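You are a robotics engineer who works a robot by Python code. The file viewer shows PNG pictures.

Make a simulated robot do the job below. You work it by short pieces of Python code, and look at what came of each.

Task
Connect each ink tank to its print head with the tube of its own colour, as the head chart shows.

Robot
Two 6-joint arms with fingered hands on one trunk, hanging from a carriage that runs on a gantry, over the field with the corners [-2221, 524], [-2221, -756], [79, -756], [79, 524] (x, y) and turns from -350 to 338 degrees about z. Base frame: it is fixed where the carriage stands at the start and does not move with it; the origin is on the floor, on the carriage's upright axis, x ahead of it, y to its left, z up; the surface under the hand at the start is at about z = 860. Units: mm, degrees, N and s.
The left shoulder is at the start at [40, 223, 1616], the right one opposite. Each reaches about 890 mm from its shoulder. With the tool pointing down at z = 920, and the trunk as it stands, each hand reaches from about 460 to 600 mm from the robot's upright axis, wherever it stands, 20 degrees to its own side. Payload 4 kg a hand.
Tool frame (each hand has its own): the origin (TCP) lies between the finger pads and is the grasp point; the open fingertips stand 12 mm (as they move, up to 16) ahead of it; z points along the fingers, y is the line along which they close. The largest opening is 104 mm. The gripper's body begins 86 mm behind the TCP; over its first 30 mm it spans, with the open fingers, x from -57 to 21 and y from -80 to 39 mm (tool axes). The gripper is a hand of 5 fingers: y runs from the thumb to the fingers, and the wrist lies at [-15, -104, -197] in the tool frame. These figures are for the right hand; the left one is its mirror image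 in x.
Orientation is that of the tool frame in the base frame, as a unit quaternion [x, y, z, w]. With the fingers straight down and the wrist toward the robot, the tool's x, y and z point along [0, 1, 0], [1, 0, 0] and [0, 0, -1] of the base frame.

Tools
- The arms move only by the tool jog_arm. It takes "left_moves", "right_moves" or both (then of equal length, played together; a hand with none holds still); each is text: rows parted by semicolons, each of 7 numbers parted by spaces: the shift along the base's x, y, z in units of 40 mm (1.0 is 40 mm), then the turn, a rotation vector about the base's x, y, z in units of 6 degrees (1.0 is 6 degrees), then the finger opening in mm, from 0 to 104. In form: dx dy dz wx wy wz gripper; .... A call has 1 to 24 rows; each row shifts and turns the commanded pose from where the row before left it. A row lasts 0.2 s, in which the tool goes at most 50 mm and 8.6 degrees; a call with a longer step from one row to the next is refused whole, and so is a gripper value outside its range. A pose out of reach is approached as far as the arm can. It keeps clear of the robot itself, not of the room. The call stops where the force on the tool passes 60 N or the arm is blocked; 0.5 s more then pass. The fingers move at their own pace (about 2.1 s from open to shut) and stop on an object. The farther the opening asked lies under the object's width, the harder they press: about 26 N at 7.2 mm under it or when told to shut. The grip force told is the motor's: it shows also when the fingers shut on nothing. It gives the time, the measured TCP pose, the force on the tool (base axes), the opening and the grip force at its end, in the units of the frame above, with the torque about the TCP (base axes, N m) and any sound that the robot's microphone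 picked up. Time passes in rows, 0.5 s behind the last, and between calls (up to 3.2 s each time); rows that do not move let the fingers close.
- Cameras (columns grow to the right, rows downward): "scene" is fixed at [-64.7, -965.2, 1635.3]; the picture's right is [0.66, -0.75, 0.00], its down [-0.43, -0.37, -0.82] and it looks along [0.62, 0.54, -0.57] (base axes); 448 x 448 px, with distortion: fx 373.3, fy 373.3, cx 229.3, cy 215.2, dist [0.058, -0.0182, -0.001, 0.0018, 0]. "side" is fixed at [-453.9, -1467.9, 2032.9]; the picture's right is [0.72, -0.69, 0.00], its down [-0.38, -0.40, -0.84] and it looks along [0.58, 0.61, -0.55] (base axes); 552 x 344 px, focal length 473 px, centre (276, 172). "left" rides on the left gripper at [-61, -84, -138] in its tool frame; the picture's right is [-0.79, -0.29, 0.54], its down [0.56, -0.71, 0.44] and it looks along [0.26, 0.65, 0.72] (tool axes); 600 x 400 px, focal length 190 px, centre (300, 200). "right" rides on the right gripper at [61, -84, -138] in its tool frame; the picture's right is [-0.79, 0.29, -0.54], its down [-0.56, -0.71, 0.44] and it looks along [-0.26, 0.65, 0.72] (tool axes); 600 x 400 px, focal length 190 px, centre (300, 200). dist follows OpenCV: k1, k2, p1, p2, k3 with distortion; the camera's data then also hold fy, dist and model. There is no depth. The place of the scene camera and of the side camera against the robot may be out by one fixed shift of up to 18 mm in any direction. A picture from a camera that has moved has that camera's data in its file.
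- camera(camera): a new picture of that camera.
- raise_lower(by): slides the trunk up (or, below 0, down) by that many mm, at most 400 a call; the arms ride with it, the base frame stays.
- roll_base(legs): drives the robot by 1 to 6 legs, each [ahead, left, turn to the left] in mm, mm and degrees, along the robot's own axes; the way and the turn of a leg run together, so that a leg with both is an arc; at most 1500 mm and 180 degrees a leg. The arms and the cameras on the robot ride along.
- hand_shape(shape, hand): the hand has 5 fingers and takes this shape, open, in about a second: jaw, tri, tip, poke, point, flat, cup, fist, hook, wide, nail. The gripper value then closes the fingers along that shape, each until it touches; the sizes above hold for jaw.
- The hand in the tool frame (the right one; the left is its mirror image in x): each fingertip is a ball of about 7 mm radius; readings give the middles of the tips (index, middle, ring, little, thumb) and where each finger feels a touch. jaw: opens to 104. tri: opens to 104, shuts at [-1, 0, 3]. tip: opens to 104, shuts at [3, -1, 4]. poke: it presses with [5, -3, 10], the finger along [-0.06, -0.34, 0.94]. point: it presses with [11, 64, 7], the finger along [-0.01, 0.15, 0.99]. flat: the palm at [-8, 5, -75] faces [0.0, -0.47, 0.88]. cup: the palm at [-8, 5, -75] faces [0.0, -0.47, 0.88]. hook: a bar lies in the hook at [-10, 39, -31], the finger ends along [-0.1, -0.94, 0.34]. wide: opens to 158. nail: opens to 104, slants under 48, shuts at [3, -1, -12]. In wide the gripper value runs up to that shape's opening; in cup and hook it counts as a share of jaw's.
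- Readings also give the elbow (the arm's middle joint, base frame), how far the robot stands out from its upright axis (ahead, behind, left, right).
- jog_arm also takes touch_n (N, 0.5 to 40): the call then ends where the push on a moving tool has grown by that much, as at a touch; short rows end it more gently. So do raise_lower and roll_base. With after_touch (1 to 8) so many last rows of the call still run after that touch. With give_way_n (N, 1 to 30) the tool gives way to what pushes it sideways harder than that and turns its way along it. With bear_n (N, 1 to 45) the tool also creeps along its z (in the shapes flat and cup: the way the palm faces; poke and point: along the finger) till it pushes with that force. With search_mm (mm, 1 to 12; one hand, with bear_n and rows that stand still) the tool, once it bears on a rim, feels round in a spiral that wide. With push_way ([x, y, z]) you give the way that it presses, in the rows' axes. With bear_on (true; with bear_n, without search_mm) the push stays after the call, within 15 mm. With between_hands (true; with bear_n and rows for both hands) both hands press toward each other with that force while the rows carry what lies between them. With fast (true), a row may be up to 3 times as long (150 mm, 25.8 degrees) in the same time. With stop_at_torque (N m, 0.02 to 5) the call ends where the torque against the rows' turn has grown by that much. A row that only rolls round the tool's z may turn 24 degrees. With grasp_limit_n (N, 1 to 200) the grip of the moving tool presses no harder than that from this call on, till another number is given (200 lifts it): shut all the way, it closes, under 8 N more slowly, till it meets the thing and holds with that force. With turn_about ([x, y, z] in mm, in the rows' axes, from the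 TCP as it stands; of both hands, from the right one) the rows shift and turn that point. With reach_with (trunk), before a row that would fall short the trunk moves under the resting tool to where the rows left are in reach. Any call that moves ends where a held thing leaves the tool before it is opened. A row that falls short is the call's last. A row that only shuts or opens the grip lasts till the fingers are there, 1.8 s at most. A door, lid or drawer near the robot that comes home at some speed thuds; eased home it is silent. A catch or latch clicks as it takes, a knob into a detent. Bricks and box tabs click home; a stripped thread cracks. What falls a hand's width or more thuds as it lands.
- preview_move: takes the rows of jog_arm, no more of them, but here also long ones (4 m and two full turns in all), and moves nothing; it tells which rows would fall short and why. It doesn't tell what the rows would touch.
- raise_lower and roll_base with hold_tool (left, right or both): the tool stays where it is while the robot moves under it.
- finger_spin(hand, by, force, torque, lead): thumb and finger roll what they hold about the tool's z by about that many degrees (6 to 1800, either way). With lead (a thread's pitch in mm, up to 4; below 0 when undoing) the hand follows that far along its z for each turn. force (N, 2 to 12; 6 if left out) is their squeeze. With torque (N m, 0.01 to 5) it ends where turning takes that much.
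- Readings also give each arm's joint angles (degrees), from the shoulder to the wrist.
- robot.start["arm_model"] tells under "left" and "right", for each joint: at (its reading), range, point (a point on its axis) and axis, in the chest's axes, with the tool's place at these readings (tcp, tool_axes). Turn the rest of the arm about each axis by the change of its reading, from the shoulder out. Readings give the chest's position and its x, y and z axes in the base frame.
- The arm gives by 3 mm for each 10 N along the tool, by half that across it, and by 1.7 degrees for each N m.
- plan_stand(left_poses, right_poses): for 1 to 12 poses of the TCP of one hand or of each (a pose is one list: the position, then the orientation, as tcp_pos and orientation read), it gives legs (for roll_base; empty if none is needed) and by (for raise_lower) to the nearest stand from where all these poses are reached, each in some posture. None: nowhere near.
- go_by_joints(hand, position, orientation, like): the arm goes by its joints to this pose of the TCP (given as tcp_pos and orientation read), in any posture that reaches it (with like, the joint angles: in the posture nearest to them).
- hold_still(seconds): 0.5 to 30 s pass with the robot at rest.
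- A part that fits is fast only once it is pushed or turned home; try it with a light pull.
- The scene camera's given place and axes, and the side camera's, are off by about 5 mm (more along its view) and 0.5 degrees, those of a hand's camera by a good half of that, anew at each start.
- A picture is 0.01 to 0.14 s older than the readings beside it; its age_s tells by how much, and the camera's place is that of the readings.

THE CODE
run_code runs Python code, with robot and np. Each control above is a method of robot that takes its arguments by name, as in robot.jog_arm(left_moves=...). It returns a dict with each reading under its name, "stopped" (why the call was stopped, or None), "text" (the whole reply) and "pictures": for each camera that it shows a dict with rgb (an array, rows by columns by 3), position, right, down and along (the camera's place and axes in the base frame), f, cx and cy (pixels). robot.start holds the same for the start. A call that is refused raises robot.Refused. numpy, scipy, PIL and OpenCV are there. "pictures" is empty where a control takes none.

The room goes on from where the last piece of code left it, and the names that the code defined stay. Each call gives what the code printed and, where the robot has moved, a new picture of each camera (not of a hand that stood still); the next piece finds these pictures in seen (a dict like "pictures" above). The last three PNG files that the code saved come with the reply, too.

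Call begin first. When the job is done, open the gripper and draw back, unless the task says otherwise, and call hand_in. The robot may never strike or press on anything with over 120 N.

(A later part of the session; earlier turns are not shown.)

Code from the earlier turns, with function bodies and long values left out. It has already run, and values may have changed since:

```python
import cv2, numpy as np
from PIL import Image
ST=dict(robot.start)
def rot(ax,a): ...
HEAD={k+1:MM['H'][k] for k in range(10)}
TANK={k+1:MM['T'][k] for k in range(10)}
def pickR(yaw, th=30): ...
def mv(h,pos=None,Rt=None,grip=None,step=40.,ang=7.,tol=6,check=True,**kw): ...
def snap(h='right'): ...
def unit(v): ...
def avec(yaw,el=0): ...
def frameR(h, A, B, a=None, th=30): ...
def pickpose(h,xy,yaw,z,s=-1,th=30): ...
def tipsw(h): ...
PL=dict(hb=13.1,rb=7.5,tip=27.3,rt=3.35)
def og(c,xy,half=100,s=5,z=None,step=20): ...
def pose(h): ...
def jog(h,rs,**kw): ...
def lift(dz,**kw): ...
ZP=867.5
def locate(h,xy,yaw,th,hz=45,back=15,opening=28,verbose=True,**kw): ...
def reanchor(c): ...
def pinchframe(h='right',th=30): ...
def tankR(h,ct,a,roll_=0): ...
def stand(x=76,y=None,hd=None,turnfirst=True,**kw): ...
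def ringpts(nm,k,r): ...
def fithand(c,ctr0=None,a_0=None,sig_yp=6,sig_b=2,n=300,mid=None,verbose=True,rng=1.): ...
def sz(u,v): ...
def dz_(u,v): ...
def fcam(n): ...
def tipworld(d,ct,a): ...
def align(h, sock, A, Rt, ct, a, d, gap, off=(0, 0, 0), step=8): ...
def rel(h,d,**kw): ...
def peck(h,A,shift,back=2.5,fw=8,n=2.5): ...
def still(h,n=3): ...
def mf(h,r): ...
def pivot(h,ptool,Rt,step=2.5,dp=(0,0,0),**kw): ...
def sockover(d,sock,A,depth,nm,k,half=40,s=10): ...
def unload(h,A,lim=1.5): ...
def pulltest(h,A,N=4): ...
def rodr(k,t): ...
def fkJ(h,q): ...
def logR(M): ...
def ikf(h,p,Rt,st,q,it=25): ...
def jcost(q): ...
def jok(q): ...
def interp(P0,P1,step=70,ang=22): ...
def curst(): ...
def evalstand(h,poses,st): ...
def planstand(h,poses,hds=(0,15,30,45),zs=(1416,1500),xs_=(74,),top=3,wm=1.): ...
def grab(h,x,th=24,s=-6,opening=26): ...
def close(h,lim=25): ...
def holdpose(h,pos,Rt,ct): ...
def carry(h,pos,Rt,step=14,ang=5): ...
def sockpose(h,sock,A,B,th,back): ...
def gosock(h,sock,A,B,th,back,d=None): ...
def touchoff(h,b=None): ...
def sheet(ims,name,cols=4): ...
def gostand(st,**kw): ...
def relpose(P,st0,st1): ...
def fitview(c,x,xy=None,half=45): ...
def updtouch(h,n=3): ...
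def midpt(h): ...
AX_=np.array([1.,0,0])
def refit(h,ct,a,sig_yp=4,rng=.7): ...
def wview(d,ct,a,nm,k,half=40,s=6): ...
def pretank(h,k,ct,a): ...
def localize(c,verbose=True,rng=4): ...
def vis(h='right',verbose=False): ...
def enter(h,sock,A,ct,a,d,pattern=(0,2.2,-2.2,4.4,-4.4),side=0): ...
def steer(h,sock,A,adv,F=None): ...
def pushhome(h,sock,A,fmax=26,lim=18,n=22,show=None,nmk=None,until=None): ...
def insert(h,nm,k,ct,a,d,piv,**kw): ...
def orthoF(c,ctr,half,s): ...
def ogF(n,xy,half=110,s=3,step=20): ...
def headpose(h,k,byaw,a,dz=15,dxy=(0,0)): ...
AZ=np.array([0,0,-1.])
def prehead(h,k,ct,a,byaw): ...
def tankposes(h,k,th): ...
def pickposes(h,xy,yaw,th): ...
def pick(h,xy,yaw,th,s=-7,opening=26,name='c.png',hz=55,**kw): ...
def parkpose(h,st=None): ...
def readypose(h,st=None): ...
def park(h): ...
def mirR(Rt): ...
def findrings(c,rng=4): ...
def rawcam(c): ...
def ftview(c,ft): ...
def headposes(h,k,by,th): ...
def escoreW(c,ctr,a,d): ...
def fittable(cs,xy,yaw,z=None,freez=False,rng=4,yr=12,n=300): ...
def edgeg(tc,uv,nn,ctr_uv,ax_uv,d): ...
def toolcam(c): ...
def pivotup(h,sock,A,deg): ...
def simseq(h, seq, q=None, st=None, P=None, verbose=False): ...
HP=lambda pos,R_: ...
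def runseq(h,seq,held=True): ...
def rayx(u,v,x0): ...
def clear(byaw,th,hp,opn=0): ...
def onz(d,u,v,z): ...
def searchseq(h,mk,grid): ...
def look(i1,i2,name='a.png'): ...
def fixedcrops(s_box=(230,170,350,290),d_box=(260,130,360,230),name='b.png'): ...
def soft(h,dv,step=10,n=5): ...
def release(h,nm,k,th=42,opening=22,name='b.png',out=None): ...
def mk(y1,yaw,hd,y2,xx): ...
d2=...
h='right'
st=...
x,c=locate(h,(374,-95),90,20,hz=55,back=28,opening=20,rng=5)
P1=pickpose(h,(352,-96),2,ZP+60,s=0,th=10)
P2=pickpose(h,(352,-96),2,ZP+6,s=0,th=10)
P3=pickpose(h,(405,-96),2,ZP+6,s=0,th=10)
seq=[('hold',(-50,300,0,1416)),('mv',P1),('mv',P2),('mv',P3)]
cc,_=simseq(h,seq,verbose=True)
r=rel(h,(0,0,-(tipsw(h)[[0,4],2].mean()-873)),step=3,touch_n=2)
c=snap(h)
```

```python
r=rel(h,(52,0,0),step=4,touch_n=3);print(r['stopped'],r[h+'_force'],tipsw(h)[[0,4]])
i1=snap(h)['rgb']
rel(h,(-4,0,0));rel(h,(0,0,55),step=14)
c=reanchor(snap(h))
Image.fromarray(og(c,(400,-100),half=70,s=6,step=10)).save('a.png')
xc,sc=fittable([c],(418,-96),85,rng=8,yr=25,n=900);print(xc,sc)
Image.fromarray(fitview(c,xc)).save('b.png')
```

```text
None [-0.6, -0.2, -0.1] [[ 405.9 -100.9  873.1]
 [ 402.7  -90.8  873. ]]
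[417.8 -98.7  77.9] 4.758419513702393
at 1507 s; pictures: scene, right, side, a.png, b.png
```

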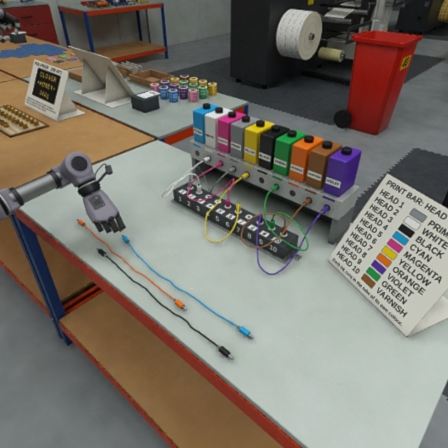

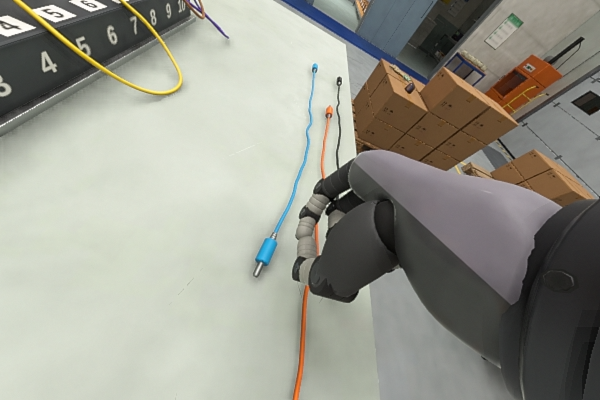

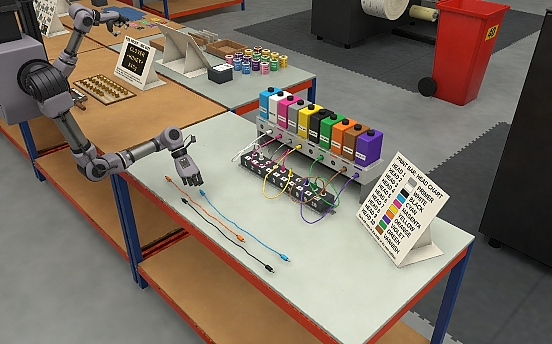

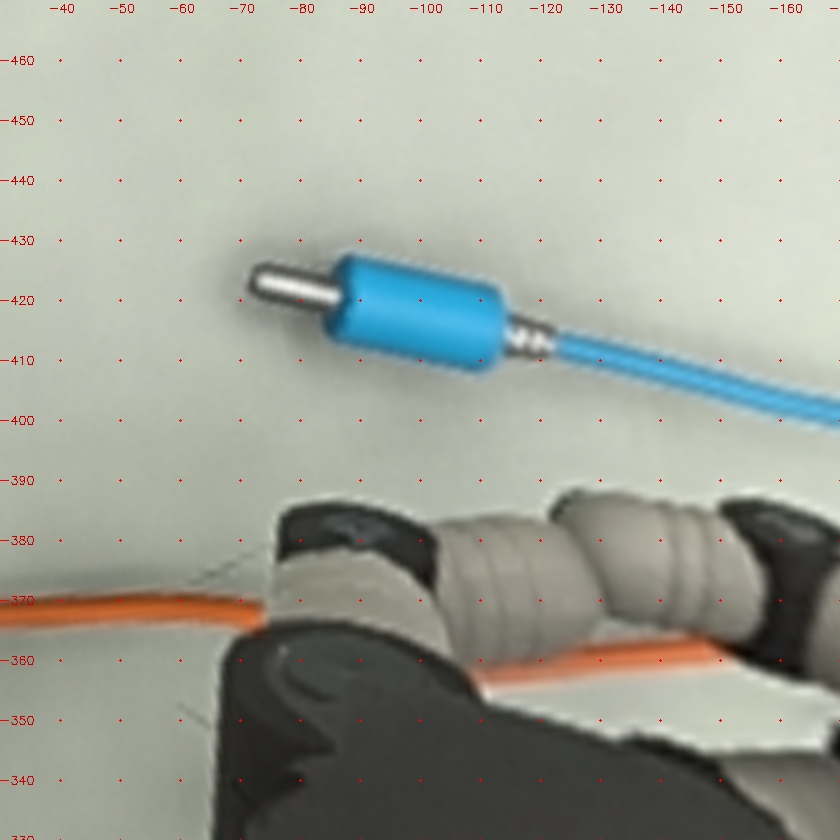

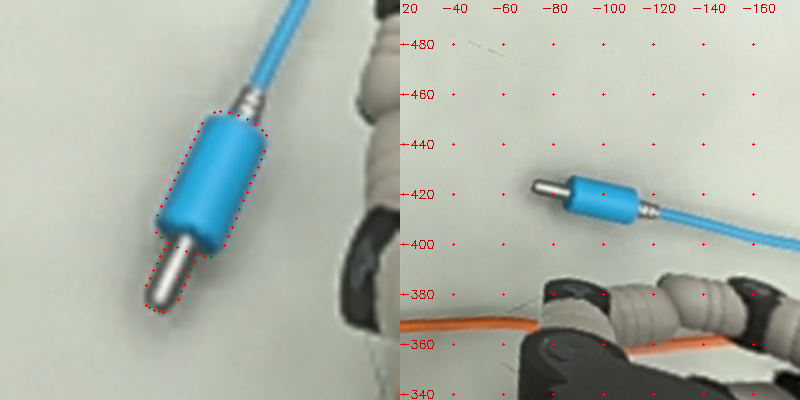

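```python
def ray(d,u,v):
    return d['position'],unit(d['along']+d['right']*(u-d['cx'])/d['f']+d['down']*(v-d['cy'])/d['f'])
def tri2(rs):
    A=sum(np.eye(3)-np.outer(w,w) for p,w in rs);b=sum((np.eye(3)-np.outer(w,w))@p for p,w in rs);return np.linalg.solve(A,b)
s1=fcam('scene');s2=fcam('side')
print('sign top',tri2([ray(s1,37,64),ray(s2,124,37)]),tri2([ray(s1,69,72),ray(s2,157,46)]),'left elbow',ST['left_elbow'])
mv(h,*pickpose(h,xc[:2],xc[2],ZP+100,s=-24,th=28),grip=24)
ct,a=pick(h,xc[:2],xc[2],28,s=-7,opening=24)
p,Rm=pose(h);carry(h,p+Rm@pinchframe(h)[0]+[25,15,90],Rm)
Rt=tankR(h,ct,a)
def mk(y1,hd):
    return [('mv',HP((490,-60,1020),pickR(75,24))),('ride',(74,y1,0,1416)),('mv',HP(TANK[1]+[-190,45,65],pickR(45,20))),('hold',(74,y1,hd,1416)),('mv',HP(TANK[1]+[-150,0,55],Rt)),('mv',HP(TANK[1]+[-20,0,0],Rt))]
seq=searchseq(h,mk,[(360,380,400),(12,15)])
```

```text
sign top [ 889.6 1331.7 1088.7] [ 888.8  953.7 1117.5] left elbow [199.6, 682.9, 1193.4]
plug [419.2 -98.4  77.2] score 4.77
down: tip heights [7.  9.4] touch [[2.7, 19.7, -6.1], None, None, None, [-3.8, -14.8, -5.4]] ok True
heights at close [7.6 7.7]
{'tcp_pos': [418.5, -104.5, 870.1], 'force': [0.5, 0.4, -0.7], 'mean force': [-0.02, -0.11, 0.04], 'torque': [-0.02, 0.04, -0.02], 'grip_width': 6.9, 'grip_force': 10.7, 'touch': [[4.3, 4.3, -11.1], None, None, None, [0.1, -9.2, -10.9]]} [[6.2, 8.2, -11.7], [-1.0, -13.8, -13.6]] []
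touch off [-0.7  0.2  1.6]
inhand ctr [ 7.9 -5.3 -8.7] a [0.836, -0.352, 0.421] tip [ 30.7 -14.9   2.8] s 6.8 score 4.38 yaw -7.7 theta 24.6
[(np.float64(1.3), (400, 15)), (np.float64(1.8), (380, 15)), (np.float64(1.8), (380, 12)), (np.float64(2.1), (360, 12)), (np.float64(2.2), (360, 15))] 5
mv [-46.0, 302.0, -0.0, 1417.0] [492.0, -58.0, 1007.0] [6, 27, 103, 34, -65, 29] 0.0
ride [74.0, 400.0, 0.0, 1416.0] [613.0, 42.0, 1006.0] [6, 27, 103, 34, -65, 29] 0.0
mv [74.0, 400.0, 0.0, 1416.0] [650.0, 39.0, 1045.0] [16, 11, 101, -3, -78, 52] 0.0
hold [74.0, 400.0, 15.0, 1416.0] [650.0, 39.0, 1045.0] [-10, 45, 115, 12, -72, 87] 0.0
mv [74.0, 400.0, 15.0, 1416.0] [690.0, -2.0, 1036.0] [16, 36, 92, 18, -105, 133] 1.3
mv [74.0, 400.0, 15.0, 1416.0] [820.0, -2.0, 981.0] [52, 23, 28, -2, -74, 119] 1.3
at 1523 s; pictures: scene, right, side, c.png
```

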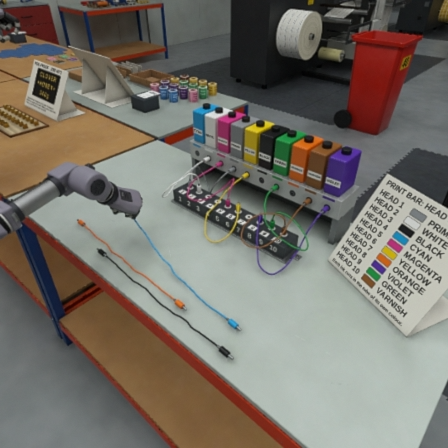

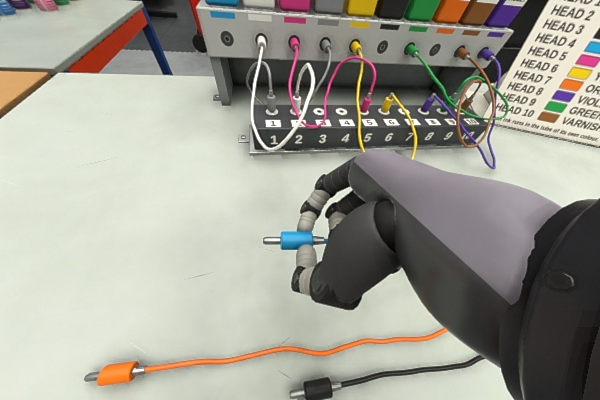

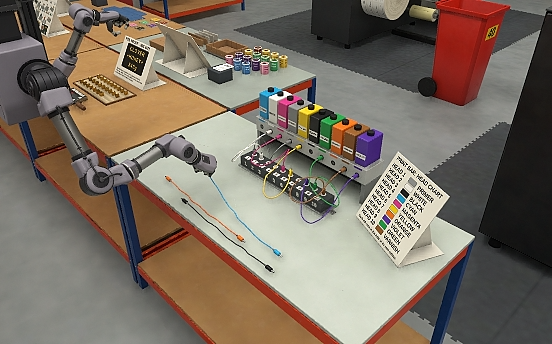

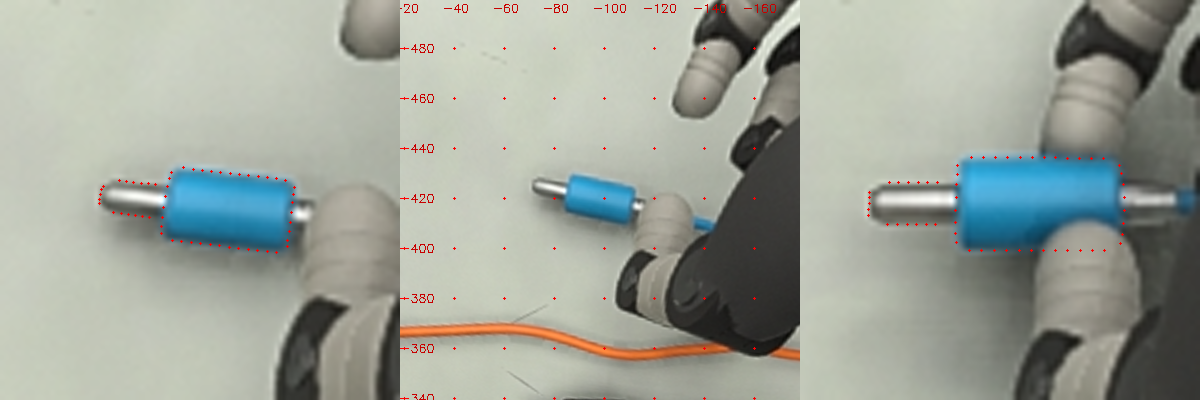

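```python
runseq(h,seq[:-1])
ct,a,d=pretank(h,1,ct,a)
```

```text
mv [-46.0, 302.0, -0.0, 1417.0] [492.0, -58.0, 1007.0] [6.4, 27.5, 0.0, 102.8, 34.4, -64.7, 29.0] [-0.4, 0.7, -0.3]
ride [73.0, 399.0, 0.0, 1417.0] [608.0, 40.0, 1007.0] [6.5, 27.5, 0.0, 102.9, 34.2, -64.9, 29.1] [0.3, 0.0, 0.1]
mv [74.0, 400.0, 0.0, 1417.0] [650.0, 40.0, 1045.0] [16.3, 11.0, 0.0, 99.8, -3.6, -77.2, 52.2] [0.1, 0.4, 0.5]
hold [69.0, 404.0, 15.0, 1417.0] [649.0, 39.0, 1046.0] [-8.9, 44.8, 0.0, 113.1, 11.8, -72.0, 86.0] [0.0, -0.1, 0.6]
mv [69.0, 404.0, 15.0, 1417.0] [690.0, -2.0, 1036.0] [17.5, 35.3, 0.0, 90.3, 17.5, -104.0, 131.7] [-0.7, -0.5, 0.5]
toff [ 0.5 -0.1  2.7]
inhand ctr [ 8.2 -4.5 -8.3] a [0.859, -0.286, 0.425] tip [ 31.7 -12.3   3.3] s 5.5 score 4.61 yaw -3.7 theta 24.6
rings H3 H4 H7 T1  rms 0.08 tcp shift [ 0.1  0.8 -0. ] rot [-0.01, 0.06, -0.14]
inhand ctr [ 8.2 -4.5 -8.3] a [0.859, -0.286, 0.425] tip [ 31.7 -12.3   3.3] s 5.5 score 4.49 yaw -3.7 theta 24.6
rings H3 H4 H7  rms 0.04 tcp shift [ 0.4  1.3 -0.2] rot [0.04, -0.01, 0.05]
tip-sock [-7.5  0.5 -0.5] [1.0, 0.005, 0.001] cam [ 819.4   -5.9 1152.7] [42.5, 25.5, 0.0, 44.2, 4.5, -79.0, 116.2]
at 1540 s; pictures: scene, right, left, side, a.png
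```

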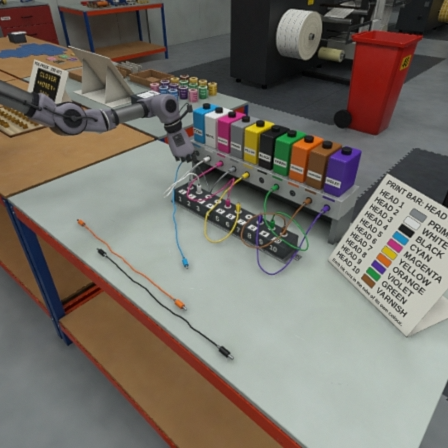

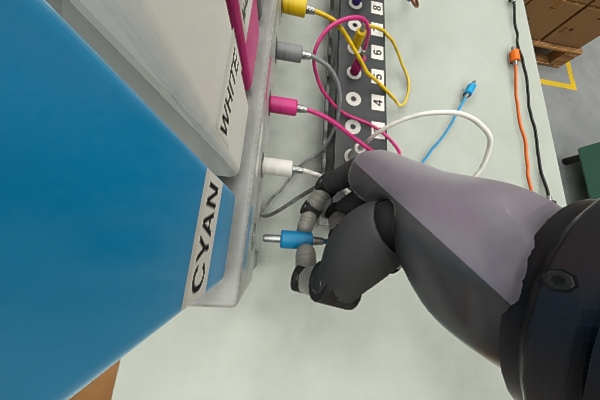

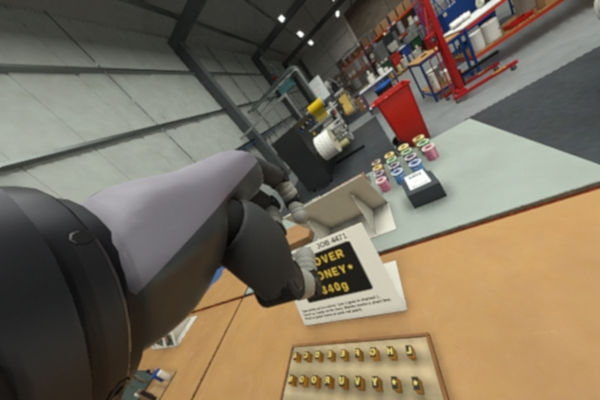

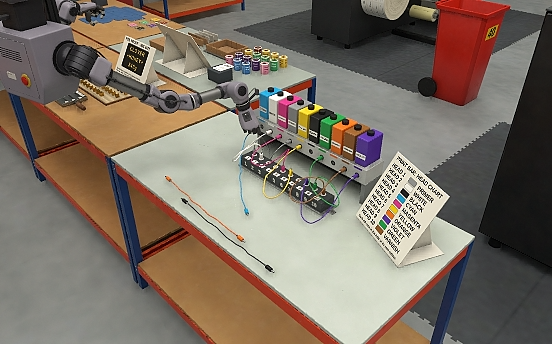

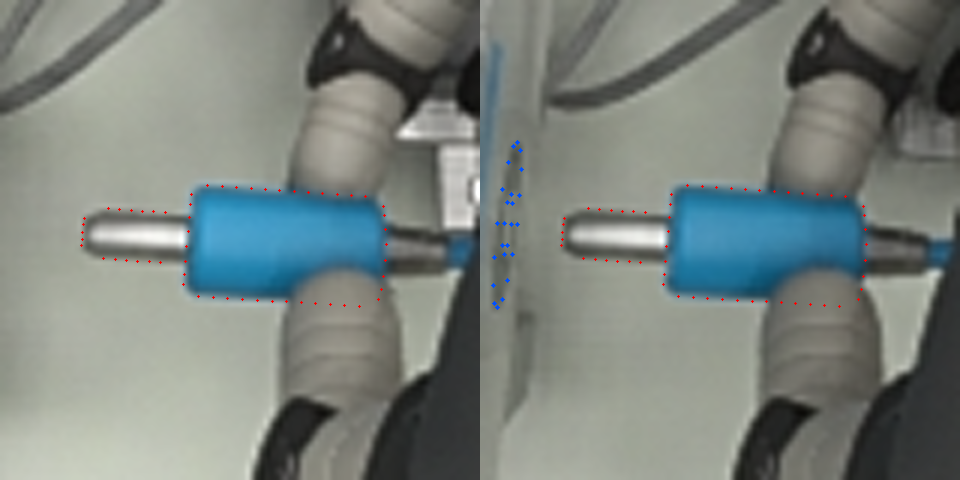

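```python
home=insert(h,'T',1,ct,a,d,15)
if home:
    release(h,'T',1,opening=24)
    soft(h,(-20,0,40),step=14);soft(h,(-90,-40,0),step=14)
    c2=reanchor(snap('right'));d2,_=localize(c2)
    Image.fromarray(c2['rgb']).resize((1200,800),Image.BICUBIC).save('c.png')
```

```text
try 0 depth 2.2 [-1.5, -0.4, 0.0] True
try 2.2 depth 4.5 [-1.3, 0.2, -1.1] True
1N(0.4) b28.1 e3.1 | 3N(0.8) b26.8 e2.0 | 3N(1.0) b24.3 e1.5 | 5N(1.9) b24.1 e0.9 -> F [-5.2  1.9  0. ] home False
pivoted; toff [-0.4  0.1  3.3] [-0.8  1.2 -1.2] back 22.4
regrip toff [-0.5  0.1  1.8] back 24.4 [ 0.  -0.1 -2.2] [[3.9, 4.5, -11.2], None, None, None, [1.9, -9.8, -9.7]]
!! heard: snap
-0N(0.7) b24.2 e1.7 | 3N(1.2) b24.3 e2.4 | 4N(0.8) b23.9 e2.6 | 6N(0.5) b23.6 e2.4 | 5N(1.4) b23.2 e1.0 | 7N(2.2) b22.5 e1.2 | 7N(1.7) b21.3 e1.3 | 9N(2.1) b20.8 e1.0 | 10N(1.7) b19.5 e1.0 | 9N(2.6) b16.8 e0.9 -> F [-9.4 -0.6 -2.1] home True
pull 4.36
after opening [0.2, 1.0, 0.3] None
[0.2, 0.1, -0.2] None
rings H3 H4 H7 T6 T8  rms 0.10 tcp shift [0.2 0.5 0.3] rot [-0.08, -0.06, 0.01]
at 1590 s; pictures: scene, right, side, a.png, b.png, c.png
```

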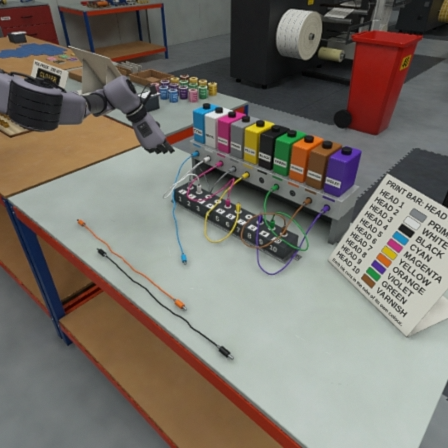

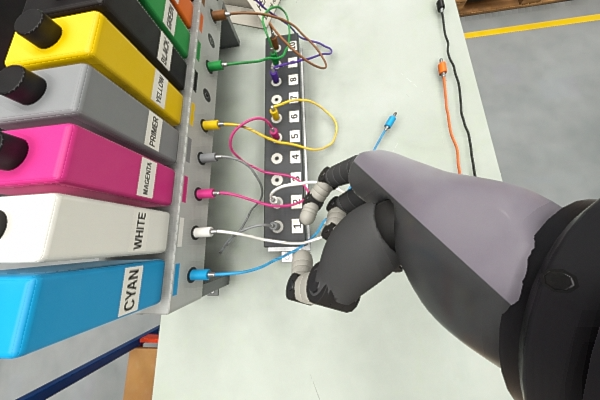

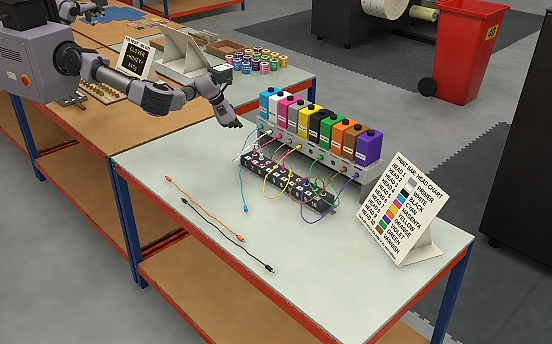

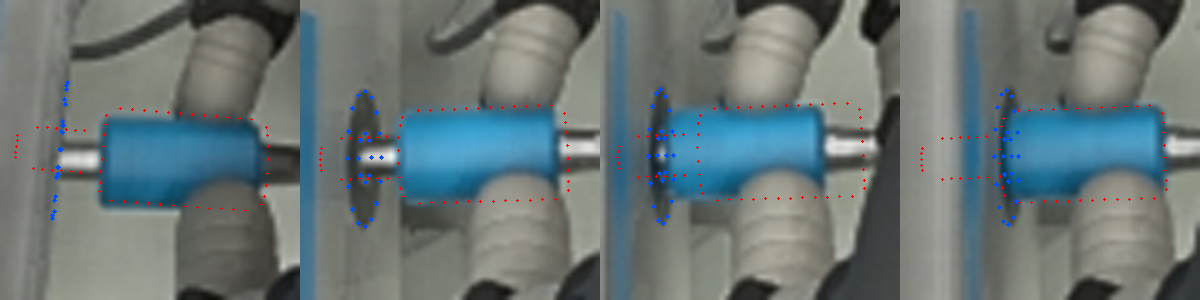

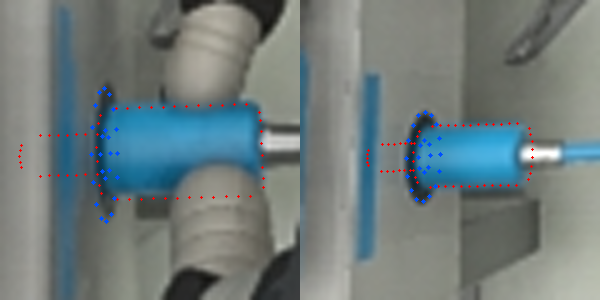

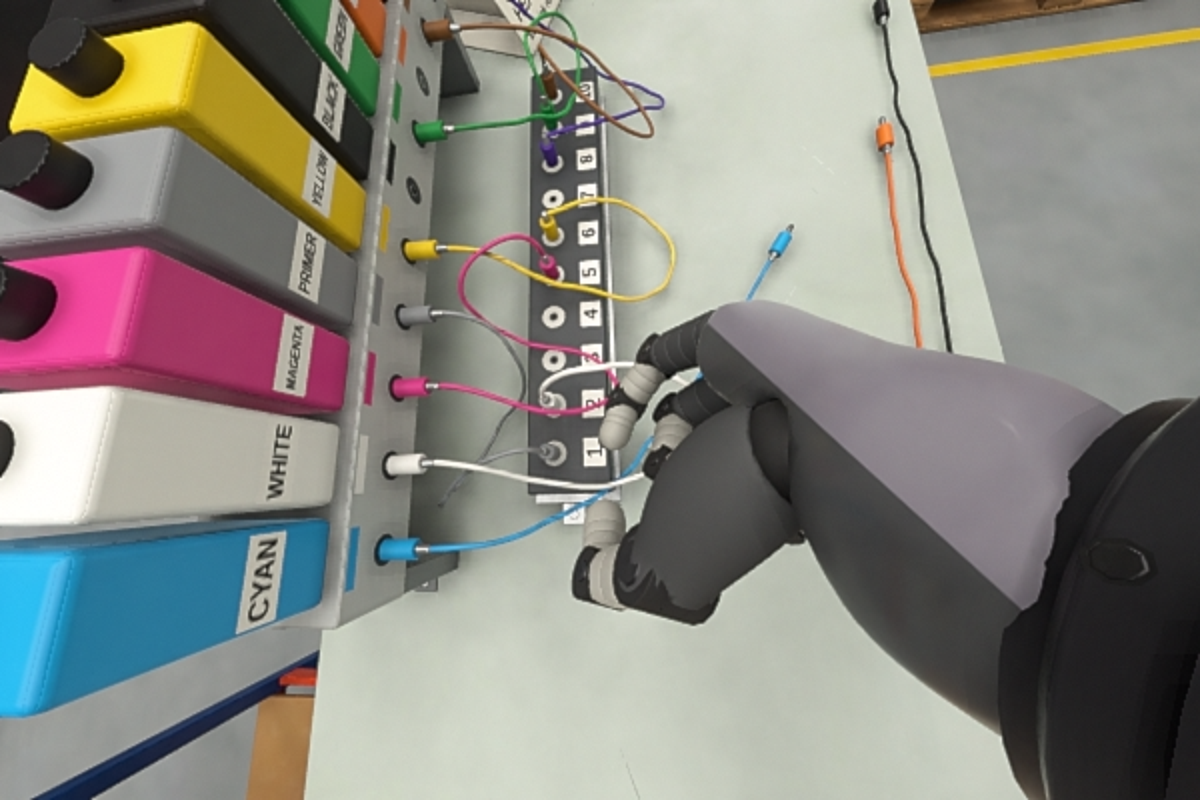

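```python
g=onz(d2,781/2,242/2,ZP);print(g)
xc,sc=fittable([d2],g[:2],240,rng=5,yr=15,n=900);print(xc,sc)
Image.fromarray(fitview(d2,xc)).save('b.png')
park('right')
h='left'
st1=planstand(h,pickposes(h,xc[:2],xc[2],25),hds=(-10,0,10),xs_=(74,20),zs=(1416,),wm=.05)
st2=planstand(h,headposes(h,4,62,22),hds=(15,25,35),zs=(1416,),wm=.05,top=4)
```

```text
[ 477.5 -304.8  867.5]
[ 479.5 -303.   235.8] 5.120353698730469
0.09 [74.0, -525.0, 0.0, 1416.0] [[-2, 21, 116, 49, -82, 1], [-3, 17, 106, 47, -76, -8], [-4, 12, 98, 43, -71, -14], [-5, 16, 116, 44, -82, -1]]
0.09 [74.0, -595.0, 10.0, 1416.0] [[10, 16, 103, 50, -90, -11], [9, 14, 93, 48, -83, -19], [7, 10, 86, 46, -77, -25], [7, 13, 104, 47, -89, -12]]
0.09 [74.0, -595.0, 0.0, 1416.0] [[-4, 36, 111, 63, -73, 0], [-3, 29, 101, 59, -71, -10], [-4, 23, 94, 55, -67, -17], [-6, 32, 112, 59, -73, -1]]
0.09 [74.0, -365.0, -35.0, 1416.0] [[-8, 9, 95, -71, -61, 23], [-1, 11, 69, -81, -55, 44], [-3, 13, 83, -52, -53, 32]]
0.09 [74.0, -435.0, -25.0, 1416.0] [[-6, 9, 93, -71, -51, 20], [2, 11, 66, -87, -45, 45], [1, 12, 78, -51, -44, 26]]
0.09 [74.0, -505.0, -15.0, 1416.0] [[-1, 9, 88, -70, -40, 18], [8, 10, 60, -94, -35, 50], [7, 10, 72, -50, -35, 18]]
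0.10 [74.0, -435.0, -35.0, 1416.0] [[-16, 21, 99, -63, -63, 28], [-7, 19, 73, -75, -53, 47], [-10, 23, 85, -45, -52, 36]]
at 1596 s; pictures: scene, right, side, b.png
```

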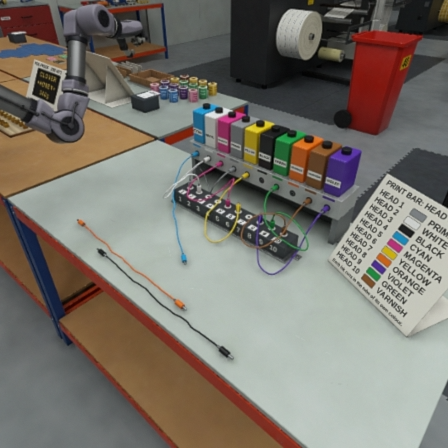

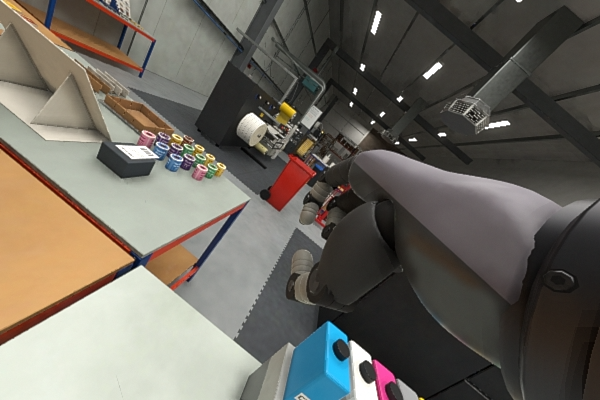

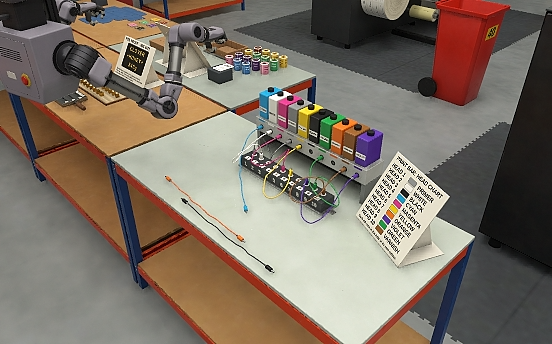

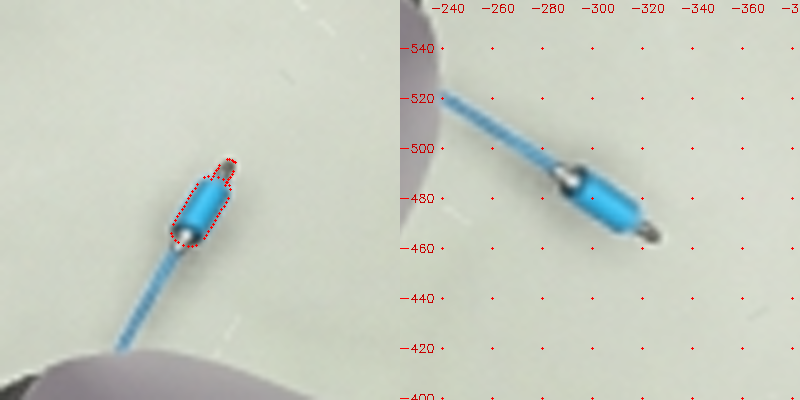

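```python
stand(74,400,0);stand(74,-535,0)
mv(h,*readypose(h))
mv(h,*pickpose(h,xc[:2],xc[2],ZP+120,s=-24,th=27))
ct,a=pick(h,xc[:2],xc[2],27,s=-7,opening=24)
p,Rm=pose(h);carry(h,p+Rm@pinchframe(h)[0]+[30,20,90],Rm)
k=4;byaw=62;pc=pinchframe(h)[0]
Rh=frameR(h,AZ,avec(byaw),a);R1=pose(h)[1]
def mk(hd,y1,rz,xx):
    return [('mv',HP((580,-270,1040),rot('z',rz)@R1)),('hold',(74,y1,0,1416)),('hold',(74,y1,hd,1416)),('mv',HP((xx,-240,1065),Rh)),('hold',(74,y1,-25,1416)),('hold',(74,-460,-25,1416)),('mv',HP(HEAD[k]+[-20,-5,110],Rh)),('mv',HP(HEAD[k]+[0,0,22],Rh))]
seq=searchseq(h,mk,[(-15,-20,-25),(-520,-480,-440),(0,20),(620,660)])
```

```text
plug [ 480.7 -301.8  236.9] score 4.13
down: tip heights [8.8 8.6] touch [[-3.0, 18.6, -5.6], None, None, None, None] ok True
heights at close [8.2 8.7]
{'tcp_pos': [483.8, -296.5, 869.1], 'force': [-0.9, 0.2, 0.3], 'mean force': [0.01, -0.04, -0.17], 'torque': [0.0, 0.01, -0.02], 'grip_width': 7.1, 'grip_force': 11.6, 'touch': [[-5.0, 4.7, -11.3], None, None, None, [-1.6, -9.6, -11.7]]} [[-6.6, 9.0, -12.5], [-0.3, -14.3, -12.9]] []
touch off [0.6 0.1 2.6]
inhand ctr [-10.3  -5.4  -6.5] a [-0.878, -0.251, 0.407] tip [-34.3 -12.3   4.6] s 8.2 score 3.94 yaw -1.5 theta 23.4
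[(np.float64(0.1), (-15, -520, 0, 660)), (np.float64(0.1), (-15, -520, 20, 660)), (np.float64(0.3), (-15, -520, 0, 620)), (np.float64(0.3), (-15, -520, 20, 620)), (np.float64(0.3), (-20, -480, 0, 660)), (np.float64(0.5), (-20, -480, 20, 660))] 9
mv [75.0, -547.0, -1.0, 1418.0] [579.0, -273.0, 1027.0] [14, 25, 103, 56, -87, 3] 0.0
hold [74.0, -520.0, 0.0, 1416.0] [579.0, -273.0, 1027.0] [15, 19, 104, 50, -91, 3] 0.0
hold [74.0, -520.0, -15.0, 1416.0] [579.0, -273.0, 1027.0] [-13, 58, 116, 70, -54, 22] 0.0
mv [74.0, -520.0, -15.0, 1416.0] [666.0, -229.0, 1063.0] [-4, 6, 100, -63, -43, 8] 0.1
hold [74.0, -520.0, -25.0, 1416.0] [666.0, -229.0, 1063.0] [-15, 21, 106, -58, -56, 20] 0.1
hold [74.0, -460.0, -25.0, 1416.0] [666.0, -229.0, 1063.0] [-9, 8, 104, -66, -53, 13] 0.1
mv [74.0, -460.0, -25.0, 1416.0] [713.0, -209.0, 1026.0] [-4, 13, 91, -66, -50, 23] 0.1
mv [74.0, -460.0, -25.0, 1416.0] [733.0, -204.0, 938.0] [0, 14, 69, -82, -44, 46] 0.1
at 1619 s; pictures: scene, right, left, side, c.png
```

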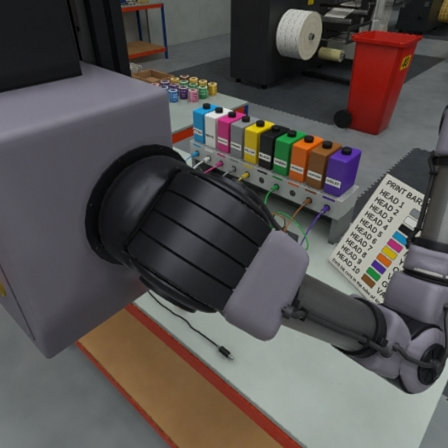

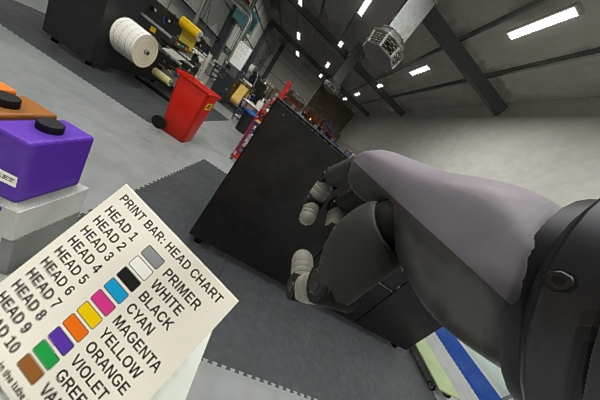

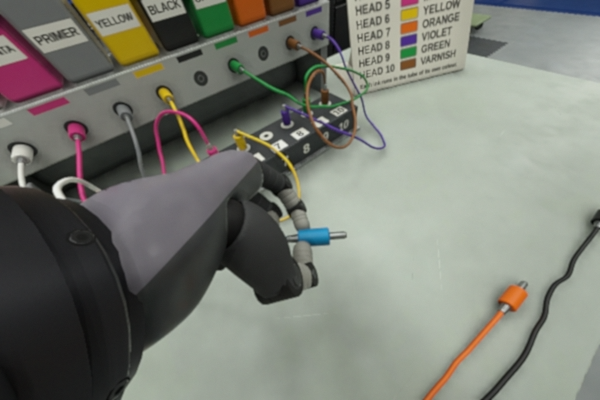

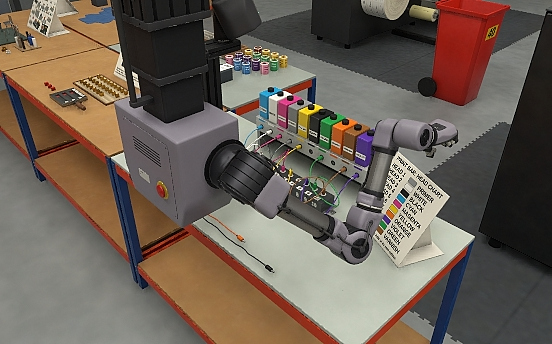

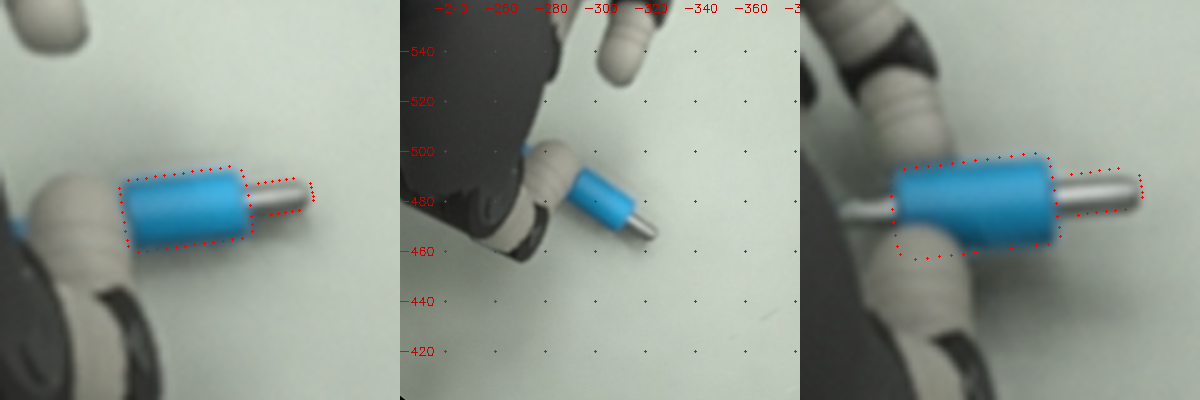

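```python
runseq(h,seq[:-1])
print('toff',updtouch(h))
ct,a,d=refit(h,ct,a,4,.6);Image.fromarray(wview(d,ct,a,'H',k)).save('a.png')
Image.fromarray(d['rgb']).resize((1200,800),Image.BICUBIC).save('b.png')
```

```text
mv [75.0, -547.0, -1.0, 1418.0] [579.0, -273.0, 1027.0] [15.4, 24.8, 0.0, 101.2, 55.5, -87.8, 1.7] [0.0, 0.8, 0.1]
hold [67.0, -523.0, -1.0, 1419.0] [579.0, -274.0, 1028.0] [15.7, 20.0, 0.0, 102.8, 50.8, -89.7, 2.5] [0.3, 0.1, -0.7]
hold [75.0, -521.0, -15.0, 1418.0] [581.0, -273.0, 1029.0] [-12.5, 57.0, 0.0, 115.8, 69.7, -55.1, 21.7] [-0.1, -0.2, 0.0]
mv [75.0, -521.0, -15.0, 1418.0] [666.0, -229.0, 1063.0] [-4.8, 5.7, 0.0, 99.5, -64.1, -43.0, 8.7] [0.5, -0.7, 0.1]
hold [77.0, -517.0, -25.0, 1418.0] [665.0, -229.0, 1061.0] [-15.5, 20.1, 0.0, 106.0, -58.7, -55.5, 20.8] [-0.6, 0.1, -0.2]
hold [76.0, -464.0, -25.0, 1418.0] [667.0, -228.0, 1062.0] [-9.6, 8.6, 0.0, 103.7, -65.9, -53.2, 14.5] [-0.1, 0.3, 0.0]
mv [76.0, -464.0, -25.0, 1418.0] [712.0, -210.0, 1026.0] [-4.8, 13.6, 0.0, 90.9, -66.7, -49.7, 23.9] [0.6, 0.6, -0.6]
toff [0.7 0.2 1.9]
inhand ctr [-10.8  -4.6  -6.5] a [-0.886, -0.223, 0.408] tip [-35.  -10.7   4.7] s 8.8 score 3.81 yaw 0.2 theta 23.4
rings H4 T6  rms 0.02 tcp shift [0.7 0.7 2. ] rot [-0.06, -0.15, -0.03]
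at 1636 s; pictures: scene, right, left, side, a.png, b.png
```

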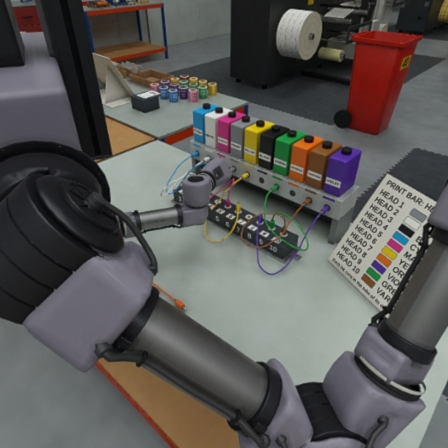

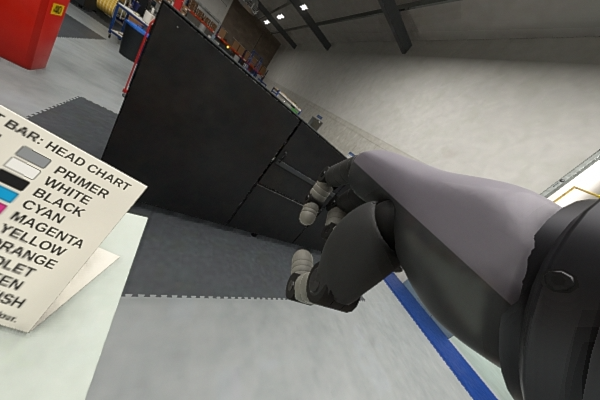

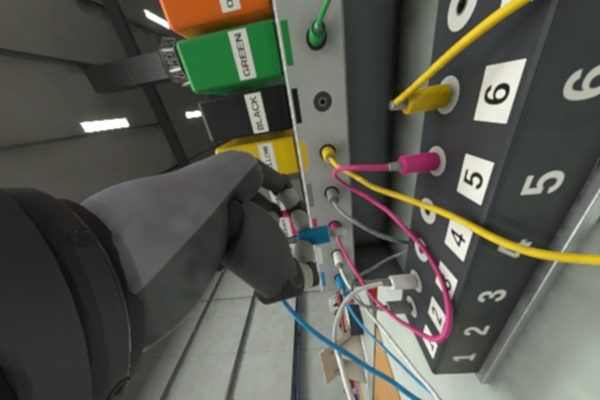

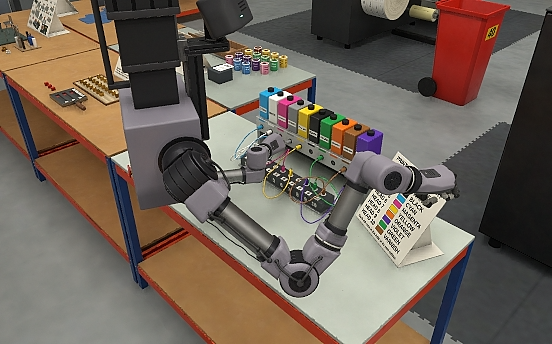

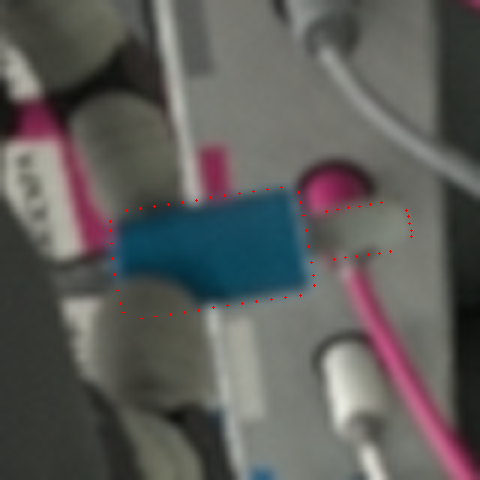

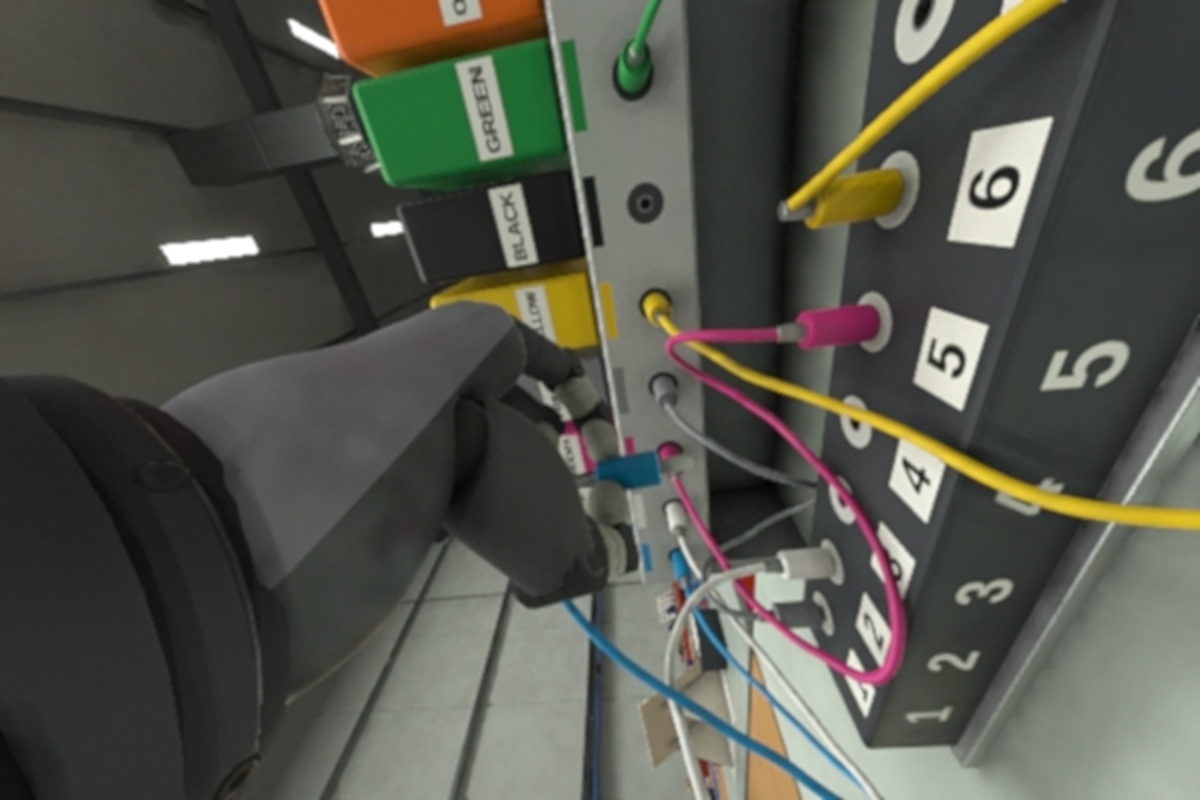

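```python
def alignsoft(h,sock,A,Rt,ct,a,d,gap,off=(0,0,0),n=5):
    p,Rm=d['pose'];pv,Rv=d.get('vpose',d['pose']);Rc=(Rm@Rv.T)@Rt
    tgt=sock+np.array(off)-A*gap-Rt@(ct+a*PL['tip'])+(p-pv)
    r=mv(h,tgt,Rc,step=6,ang=3,check=False,touch_n=n);print('gap',gap,r['stopped'],r[h+'_force'],r.get(h+'_touch'));return r
alignsoft(h,HEAD[k],AZ,frameR(h,AZ,avec(byaw),a),ct,a,d,30)
ct,a,d=refit(h,ct,a,3,.5);i1=wview(d,ct,a,'H',k);f1=d['rgb']
alignsoft(h,HEAD[k],AZ,frameR(h,AZ,avec(byaw),a),ct,a,d,9)
ct,a,d=refit(h,ct,a,3,.5);t,aw=tipworld(d,ct,a);print(t-HEAD[k],aw,d['position'])
Image.fromarray(np.hstack([i1,wview(d,ct,a,'H',k)])).save('a.png');look(f1,d['rgb'],'b.png')
```

```text
gap 30 None [0.6, 0.4, 0.3] [[-4.0, 5.0, -9.9], None, None, None, [-0.6, -9.6, -10.9]]
inhand ctr [-10.9  -4.9  -6.4] a [-0.887, -0.217, 0.408] tip [-35.1 -10.8   4.7] s 9.4 score 4.14 yaw 0.5 theta 23.4
rings H4 T6  rms 0.01 tcp shift [0.8 1.  1.6] rot [-0.02, -0.01, 0.01]
gap 9 None [1.1, -0.8, 2.0] [[-3.6, 4.6, -8.4], None, None, None, [-1.0, -7.8, -10.2]]
inhand ctr [-9.7 -6.  -6.3] a [-0.868, -0.286, 0.406] tip [-33.4 -13.8   4.8] s 9.1 score 3.60 yaw -3.6 theta 23.4
rings T6  rms 0.01 tcp shift [0.6 0.9 2.1] rot [0.0, -0.04, -0.0]
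[-2.8  2.2 10.8] [-0.1  0.  -1. ] [ 598.5 -315.8  948.9]
at 1640 s; pictures: scene, left, side, a.png, b.png
```

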